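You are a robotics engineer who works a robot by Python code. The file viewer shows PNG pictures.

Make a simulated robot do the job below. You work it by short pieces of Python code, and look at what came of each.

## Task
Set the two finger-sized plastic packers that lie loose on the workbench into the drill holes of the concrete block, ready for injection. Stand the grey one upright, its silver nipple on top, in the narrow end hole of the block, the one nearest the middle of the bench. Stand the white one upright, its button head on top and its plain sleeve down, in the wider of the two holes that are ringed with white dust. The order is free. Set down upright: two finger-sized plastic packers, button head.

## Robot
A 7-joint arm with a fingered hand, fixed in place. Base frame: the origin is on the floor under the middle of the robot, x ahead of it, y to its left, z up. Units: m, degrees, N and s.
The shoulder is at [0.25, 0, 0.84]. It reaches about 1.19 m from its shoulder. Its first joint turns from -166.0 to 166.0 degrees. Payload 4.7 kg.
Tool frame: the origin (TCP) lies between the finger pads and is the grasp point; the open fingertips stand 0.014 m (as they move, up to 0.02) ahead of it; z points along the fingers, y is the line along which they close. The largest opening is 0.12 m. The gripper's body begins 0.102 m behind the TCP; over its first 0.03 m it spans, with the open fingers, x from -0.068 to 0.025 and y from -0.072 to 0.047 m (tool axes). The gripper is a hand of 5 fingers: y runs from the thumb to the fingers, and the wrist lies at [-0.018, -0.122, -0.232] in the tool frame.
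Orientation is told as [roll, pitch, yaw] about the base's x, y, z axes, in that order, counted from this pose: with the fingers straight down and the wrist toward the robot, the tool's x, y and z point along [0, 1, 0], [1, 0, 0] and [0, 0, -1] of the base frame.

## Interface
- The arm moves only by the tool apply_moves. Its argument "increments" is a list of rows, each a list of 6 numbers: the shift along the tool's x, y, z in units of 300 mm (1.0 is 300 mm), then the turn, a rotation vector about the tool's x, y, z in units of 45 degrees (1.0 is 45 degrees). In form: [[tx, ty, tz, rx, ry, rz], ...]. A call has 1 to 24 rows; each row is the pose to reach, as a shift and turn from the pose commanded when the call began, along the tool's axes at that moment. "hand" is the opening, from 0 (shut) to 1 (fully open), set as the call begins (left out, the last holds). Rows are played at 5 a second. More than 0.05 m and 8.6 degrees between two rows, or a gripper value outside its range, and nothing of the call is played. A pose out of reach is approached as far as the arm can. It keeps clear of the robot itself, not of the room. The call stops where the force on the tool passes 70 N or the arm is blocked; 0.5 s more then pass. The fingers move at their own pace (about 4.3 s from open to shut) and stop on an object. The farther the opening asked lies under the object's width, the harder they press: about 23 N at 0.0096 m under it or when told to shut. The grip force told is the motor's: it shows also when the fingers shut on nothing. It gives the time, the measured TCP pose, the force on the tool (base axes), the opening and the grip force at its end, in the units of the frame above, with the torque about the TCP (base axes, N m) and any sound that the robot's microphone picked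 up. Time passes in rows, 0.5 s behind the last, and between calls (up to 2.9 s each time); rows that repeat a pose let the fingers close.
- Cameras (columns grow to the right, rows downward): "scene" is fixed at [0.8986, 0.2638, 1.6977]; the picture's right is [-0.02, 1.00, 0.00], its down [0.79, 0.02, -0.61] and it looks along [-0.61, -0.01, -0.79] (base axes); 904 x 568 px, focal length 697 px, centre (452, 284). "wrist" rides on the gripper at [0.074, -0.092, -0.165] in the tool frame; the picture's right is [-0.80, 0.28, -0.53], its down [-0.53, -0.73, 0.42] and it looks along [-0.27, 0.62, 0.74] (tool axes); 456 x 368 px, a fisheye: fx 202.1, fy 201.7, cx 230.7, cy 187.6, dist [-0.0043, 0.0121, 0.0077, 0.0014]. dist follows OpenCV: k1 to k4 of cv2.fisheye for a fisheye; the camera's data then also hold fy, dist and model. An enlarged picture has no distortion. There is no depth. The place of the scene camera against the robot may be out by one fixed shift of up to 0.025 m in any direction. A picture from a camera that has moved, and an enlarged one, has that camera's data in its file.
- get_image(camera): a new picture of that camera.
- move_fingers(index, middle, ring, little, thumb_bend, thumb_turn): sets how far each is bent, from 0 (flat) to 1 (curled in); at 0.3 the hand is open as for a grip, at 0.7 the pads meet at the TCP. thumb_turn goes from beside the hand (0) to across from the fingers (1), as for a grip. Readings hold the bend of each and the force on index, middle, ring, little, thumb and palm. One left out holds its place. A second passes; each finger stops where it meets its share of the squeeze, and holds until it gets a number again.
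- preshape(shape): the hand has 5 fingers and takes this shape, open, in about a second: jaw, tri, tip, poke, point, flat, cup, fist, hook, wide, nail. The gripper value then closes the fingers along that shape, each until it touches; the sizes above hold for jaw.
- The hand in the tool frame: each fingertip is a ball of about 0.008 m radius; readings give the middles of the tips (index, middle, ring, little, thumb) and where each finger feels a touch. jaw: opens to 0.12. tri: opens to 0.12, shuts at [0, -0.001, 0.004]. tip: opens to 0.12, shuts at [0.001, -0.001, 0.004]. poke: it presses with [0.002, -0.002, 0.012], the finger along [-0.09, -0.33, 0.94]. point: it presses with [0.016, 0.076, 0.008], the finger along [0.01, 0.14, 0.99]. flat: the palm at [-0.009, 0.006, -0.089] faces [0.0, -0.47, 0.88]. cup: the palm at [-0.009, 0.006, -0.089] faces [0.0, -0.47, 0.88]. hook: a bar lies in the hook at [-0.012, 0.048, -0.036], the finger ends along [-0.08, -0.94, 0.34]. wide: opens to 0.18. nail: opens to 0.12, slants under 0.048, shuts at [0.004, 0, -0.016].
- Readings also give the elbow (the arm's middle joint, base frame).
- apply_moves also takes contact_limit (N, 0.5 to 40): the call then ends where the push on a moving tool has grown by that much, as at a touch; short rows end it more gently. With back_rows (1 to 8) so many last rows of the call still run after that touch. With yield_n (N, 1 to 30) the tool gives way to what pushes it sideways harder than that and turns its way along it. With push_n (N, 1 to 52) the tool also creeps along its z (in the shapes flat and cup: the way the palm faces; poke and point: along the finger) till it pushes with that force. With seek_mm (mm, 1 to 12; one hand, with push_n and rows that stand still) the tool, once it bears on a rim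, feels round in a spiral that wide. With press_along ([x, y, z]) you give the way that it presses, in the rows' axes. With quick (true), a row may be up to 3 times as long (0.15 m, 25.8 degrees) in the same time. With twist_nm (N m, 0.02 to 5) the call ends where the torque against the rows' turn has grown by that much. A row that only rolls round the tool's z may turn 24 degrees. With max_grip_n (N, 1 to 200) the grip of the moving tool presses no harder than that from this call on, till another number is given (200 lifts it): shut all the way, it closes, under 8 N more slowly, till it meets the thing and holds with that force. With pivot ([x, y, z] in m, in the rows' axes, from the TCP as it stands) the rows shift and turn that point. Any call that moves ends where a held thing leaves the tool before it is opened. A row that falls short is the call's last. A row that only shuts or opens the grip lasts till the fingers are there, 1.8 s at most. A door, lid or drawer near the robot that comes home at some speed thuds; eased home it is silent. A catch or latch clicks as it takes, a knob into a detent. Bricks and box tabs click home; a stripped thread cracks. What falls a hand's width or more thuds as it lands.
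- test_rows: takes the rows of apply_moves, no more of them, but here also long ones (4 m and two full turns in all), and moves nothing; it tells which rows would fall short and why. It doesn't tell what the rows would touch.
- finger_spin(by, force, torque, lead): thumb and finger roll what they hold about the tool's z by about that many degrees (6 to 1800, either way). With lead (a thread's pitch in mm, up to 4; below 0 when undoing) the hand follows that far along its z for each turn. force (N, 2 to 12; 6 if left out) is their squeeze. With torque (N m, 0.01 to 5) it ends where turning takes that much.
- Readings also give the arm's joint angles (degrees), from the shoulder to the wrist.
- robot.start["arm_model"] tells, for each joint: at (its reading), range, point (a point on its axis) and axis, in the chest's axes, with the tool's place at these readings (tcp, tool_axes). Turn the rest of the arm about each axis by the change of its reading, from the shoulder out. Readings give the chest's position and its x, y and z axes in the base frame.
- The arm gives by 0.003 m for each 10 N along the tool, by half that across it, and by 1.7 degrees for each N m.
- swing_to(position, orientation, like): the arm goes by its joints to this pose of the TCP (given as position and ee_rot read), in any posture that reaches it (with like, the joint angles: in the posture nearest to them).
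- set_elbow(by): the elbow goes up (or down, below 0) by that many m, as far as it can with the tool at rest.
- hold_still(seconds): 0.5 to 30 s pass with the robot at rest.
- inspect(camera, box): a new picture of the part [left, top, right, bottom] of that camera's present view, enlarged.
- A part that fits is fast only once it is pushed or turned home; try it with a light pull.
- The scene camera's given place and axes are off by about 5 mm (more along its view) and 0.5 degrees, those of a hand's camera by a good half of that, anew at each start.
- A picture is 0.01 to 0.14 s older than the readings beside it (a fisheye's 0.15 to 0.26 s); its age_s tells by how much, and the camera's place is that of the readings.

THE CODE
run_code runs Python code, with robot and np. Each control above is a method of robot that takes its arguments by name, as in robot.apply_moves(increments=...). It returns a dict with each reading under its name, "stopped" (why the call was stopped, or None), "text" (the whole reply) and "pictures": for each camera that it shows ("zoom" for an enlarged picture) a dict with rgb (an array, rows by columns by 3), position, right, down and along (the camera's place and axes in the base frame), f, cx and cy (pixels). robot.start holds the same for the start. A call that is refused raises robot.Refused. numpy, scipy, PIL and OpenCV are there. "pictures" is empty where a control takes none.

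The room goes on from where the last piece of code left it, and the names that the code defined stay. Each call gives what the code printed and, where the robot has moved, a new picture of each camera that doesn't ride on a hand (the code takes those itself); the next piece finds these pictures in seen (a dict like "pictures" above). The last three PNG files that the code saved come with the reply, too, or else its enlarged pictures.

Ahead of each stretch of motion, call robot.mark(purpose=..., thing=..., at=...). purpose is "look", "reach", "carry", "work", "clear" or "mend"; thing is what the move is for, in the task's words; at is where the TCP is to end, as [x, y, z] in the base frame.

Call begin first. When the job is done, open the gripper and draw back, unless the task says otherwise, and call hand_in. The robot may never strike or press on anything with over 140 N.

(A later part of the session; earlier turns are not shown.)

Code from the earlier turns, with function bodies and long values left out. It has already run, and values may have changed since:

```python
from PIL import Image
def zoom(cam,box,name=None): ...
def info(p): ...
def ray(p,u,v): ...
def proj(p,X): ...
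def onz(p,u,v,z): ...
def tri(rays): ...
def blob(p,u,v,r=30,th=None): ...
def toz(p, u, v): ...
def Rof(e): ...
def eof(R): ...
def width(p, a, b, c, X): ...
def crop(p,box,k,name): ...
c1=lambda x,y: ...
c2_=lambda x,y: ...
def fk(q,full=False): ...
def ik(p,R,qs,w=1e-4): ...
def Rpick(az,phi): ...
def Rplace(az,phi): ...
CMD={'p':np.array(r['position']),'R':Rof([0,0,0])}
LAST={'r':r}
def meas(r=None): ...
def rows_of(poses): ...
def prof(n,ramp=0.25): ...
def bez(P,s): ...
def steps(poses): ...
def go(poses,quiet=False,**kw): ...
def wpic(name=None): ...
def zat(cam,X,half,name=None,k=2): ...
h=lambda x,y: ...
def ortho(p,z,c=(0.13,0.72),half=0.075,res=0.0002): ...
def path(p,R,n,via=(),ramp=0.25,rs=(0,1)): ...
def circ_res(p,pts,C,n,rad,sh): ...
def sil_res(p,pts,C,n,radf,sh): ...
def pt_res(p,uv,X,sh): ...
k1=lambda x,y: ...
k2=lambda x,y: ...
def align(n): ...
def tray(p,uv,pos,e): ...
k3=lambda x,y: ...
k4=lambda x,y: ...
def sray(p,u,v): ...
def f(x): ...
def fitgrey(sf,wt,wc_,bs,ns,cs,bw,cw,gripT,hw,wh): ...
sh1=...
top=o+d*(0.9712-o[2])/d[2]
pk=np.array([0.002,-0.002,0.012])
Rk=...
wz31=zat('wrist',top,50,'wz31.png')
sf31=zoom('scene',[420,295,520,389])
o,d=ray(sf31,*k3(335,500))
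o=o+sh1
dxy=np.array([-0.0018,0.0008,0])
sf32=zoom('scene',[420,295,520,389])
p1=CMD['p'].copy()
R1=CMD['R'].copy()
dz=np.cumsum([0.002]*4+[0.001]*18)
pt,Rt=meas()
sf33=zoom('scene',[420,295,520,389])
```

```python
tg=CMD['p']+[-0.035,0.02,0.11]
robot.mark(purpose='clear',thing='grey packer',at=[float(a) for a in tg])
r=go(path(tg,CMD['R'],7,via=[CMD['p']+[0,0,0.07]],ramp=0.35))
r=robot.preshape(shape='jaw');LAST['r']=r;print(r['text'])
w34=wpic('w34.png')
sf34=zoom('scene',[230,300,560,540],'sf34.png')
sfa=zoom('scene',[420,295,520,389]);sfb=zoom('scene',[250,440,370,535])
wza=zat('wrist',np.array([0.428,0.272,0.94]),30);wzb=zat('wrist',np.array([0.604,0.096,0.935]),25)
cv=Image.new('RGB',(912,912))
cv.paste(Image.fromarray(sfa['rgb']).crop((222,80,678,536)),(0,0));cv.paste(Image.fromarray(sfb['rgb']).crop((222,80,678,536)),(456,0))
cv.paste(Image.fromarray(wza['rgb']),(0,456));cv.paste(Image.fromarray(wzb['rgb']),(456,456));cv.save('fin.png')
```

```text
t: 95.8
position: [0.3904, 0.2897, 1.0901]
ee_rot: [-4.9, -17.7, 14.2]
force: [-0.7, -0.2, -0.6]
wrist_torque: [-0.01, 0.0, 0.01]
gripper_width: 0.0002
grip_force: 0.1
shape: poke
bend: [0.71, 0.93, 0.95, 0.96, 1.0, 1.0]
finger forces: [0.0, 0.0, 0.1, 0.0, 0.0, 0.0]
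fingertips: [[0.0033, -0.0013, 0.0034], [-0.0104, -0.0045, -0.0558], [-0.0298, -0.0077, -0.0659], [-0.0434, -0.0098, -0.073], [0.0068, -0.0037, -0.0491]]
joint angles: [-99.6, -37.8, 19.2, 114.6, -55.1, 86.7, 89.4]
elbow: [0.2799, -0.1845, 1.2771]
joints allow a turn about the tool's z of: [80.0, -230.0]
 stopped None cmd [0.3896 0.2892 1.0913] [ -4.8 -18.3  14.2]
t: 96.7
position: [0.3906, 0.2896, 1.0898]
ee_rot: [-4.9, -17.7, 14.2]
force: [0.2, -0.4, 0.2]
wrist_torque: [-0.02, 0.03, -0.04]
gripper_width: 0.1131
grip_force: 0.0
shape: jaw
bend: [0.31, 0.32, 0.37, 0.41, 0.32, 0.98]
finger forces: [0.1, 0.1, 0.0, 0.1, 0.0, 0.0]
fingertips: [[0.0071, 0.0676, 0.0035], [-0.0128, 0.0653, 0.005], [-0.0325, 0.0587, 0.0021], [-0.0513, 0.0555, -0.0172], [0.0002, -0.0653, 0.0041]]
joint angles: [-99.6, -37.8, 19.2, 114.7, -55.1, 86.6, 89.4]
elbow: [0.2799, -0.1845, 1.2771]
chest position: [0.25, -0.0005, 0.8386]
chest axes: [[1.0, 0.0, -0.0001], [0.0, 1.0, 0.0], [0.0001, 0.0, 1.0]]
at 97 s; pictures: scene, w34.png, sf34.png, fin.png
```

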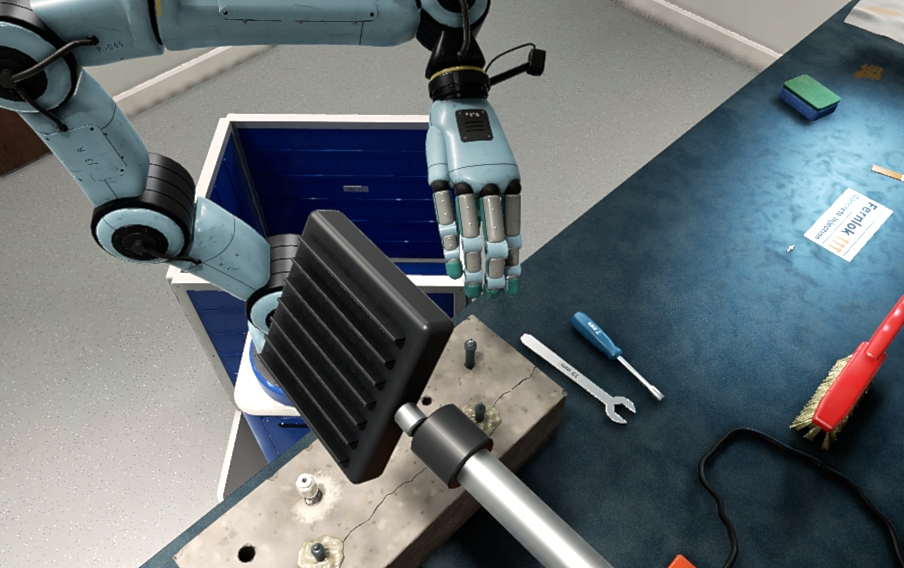

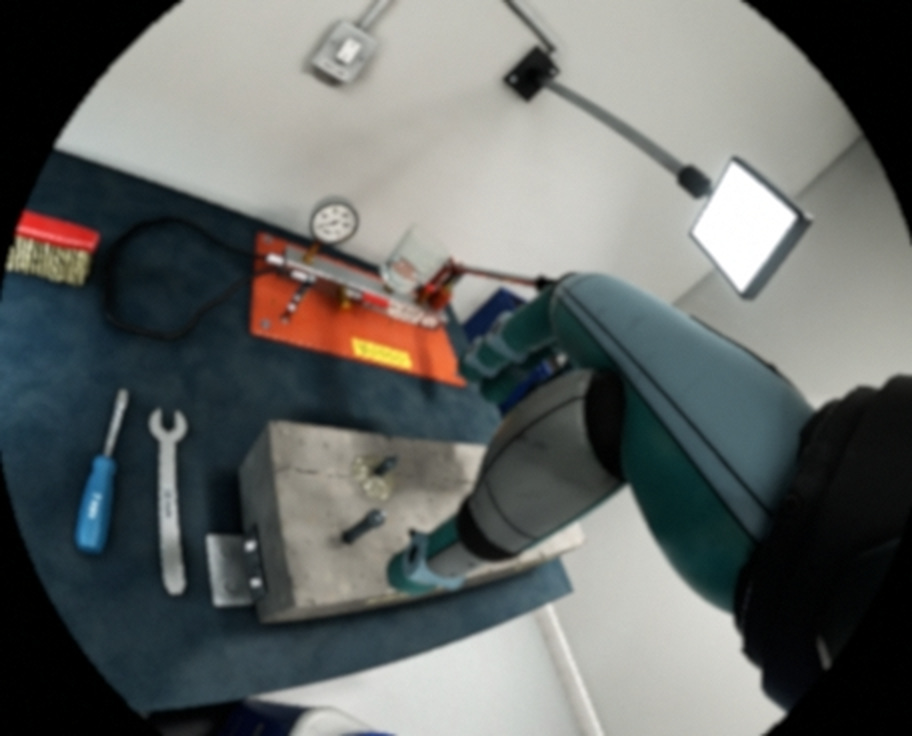

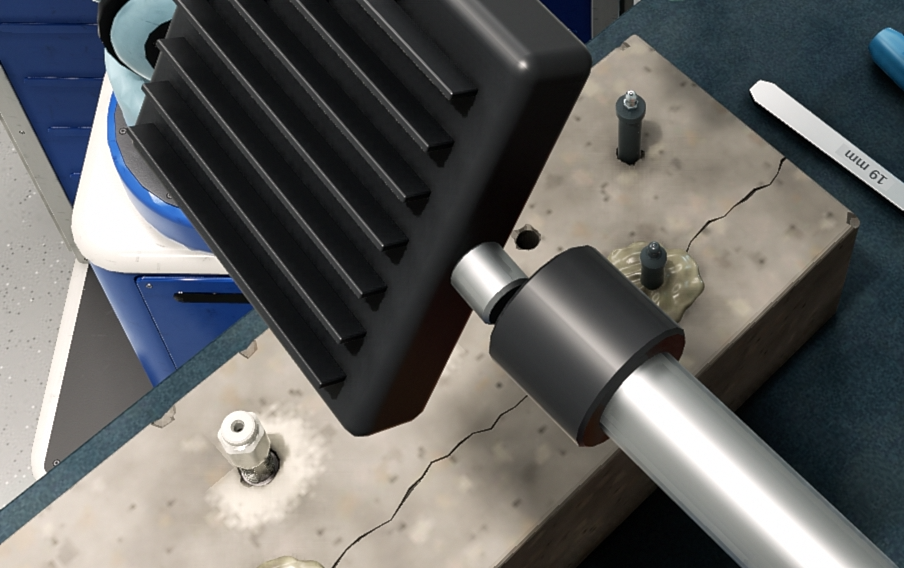

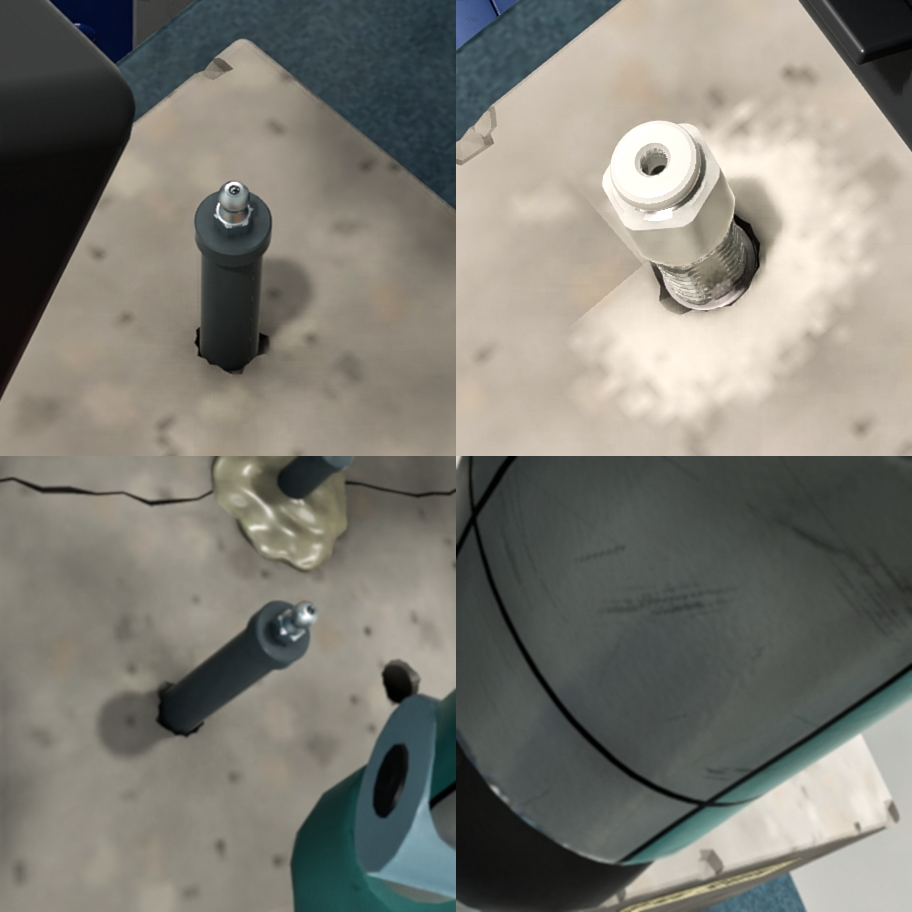

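Request:
hand_in()

```text
Handed in.
```

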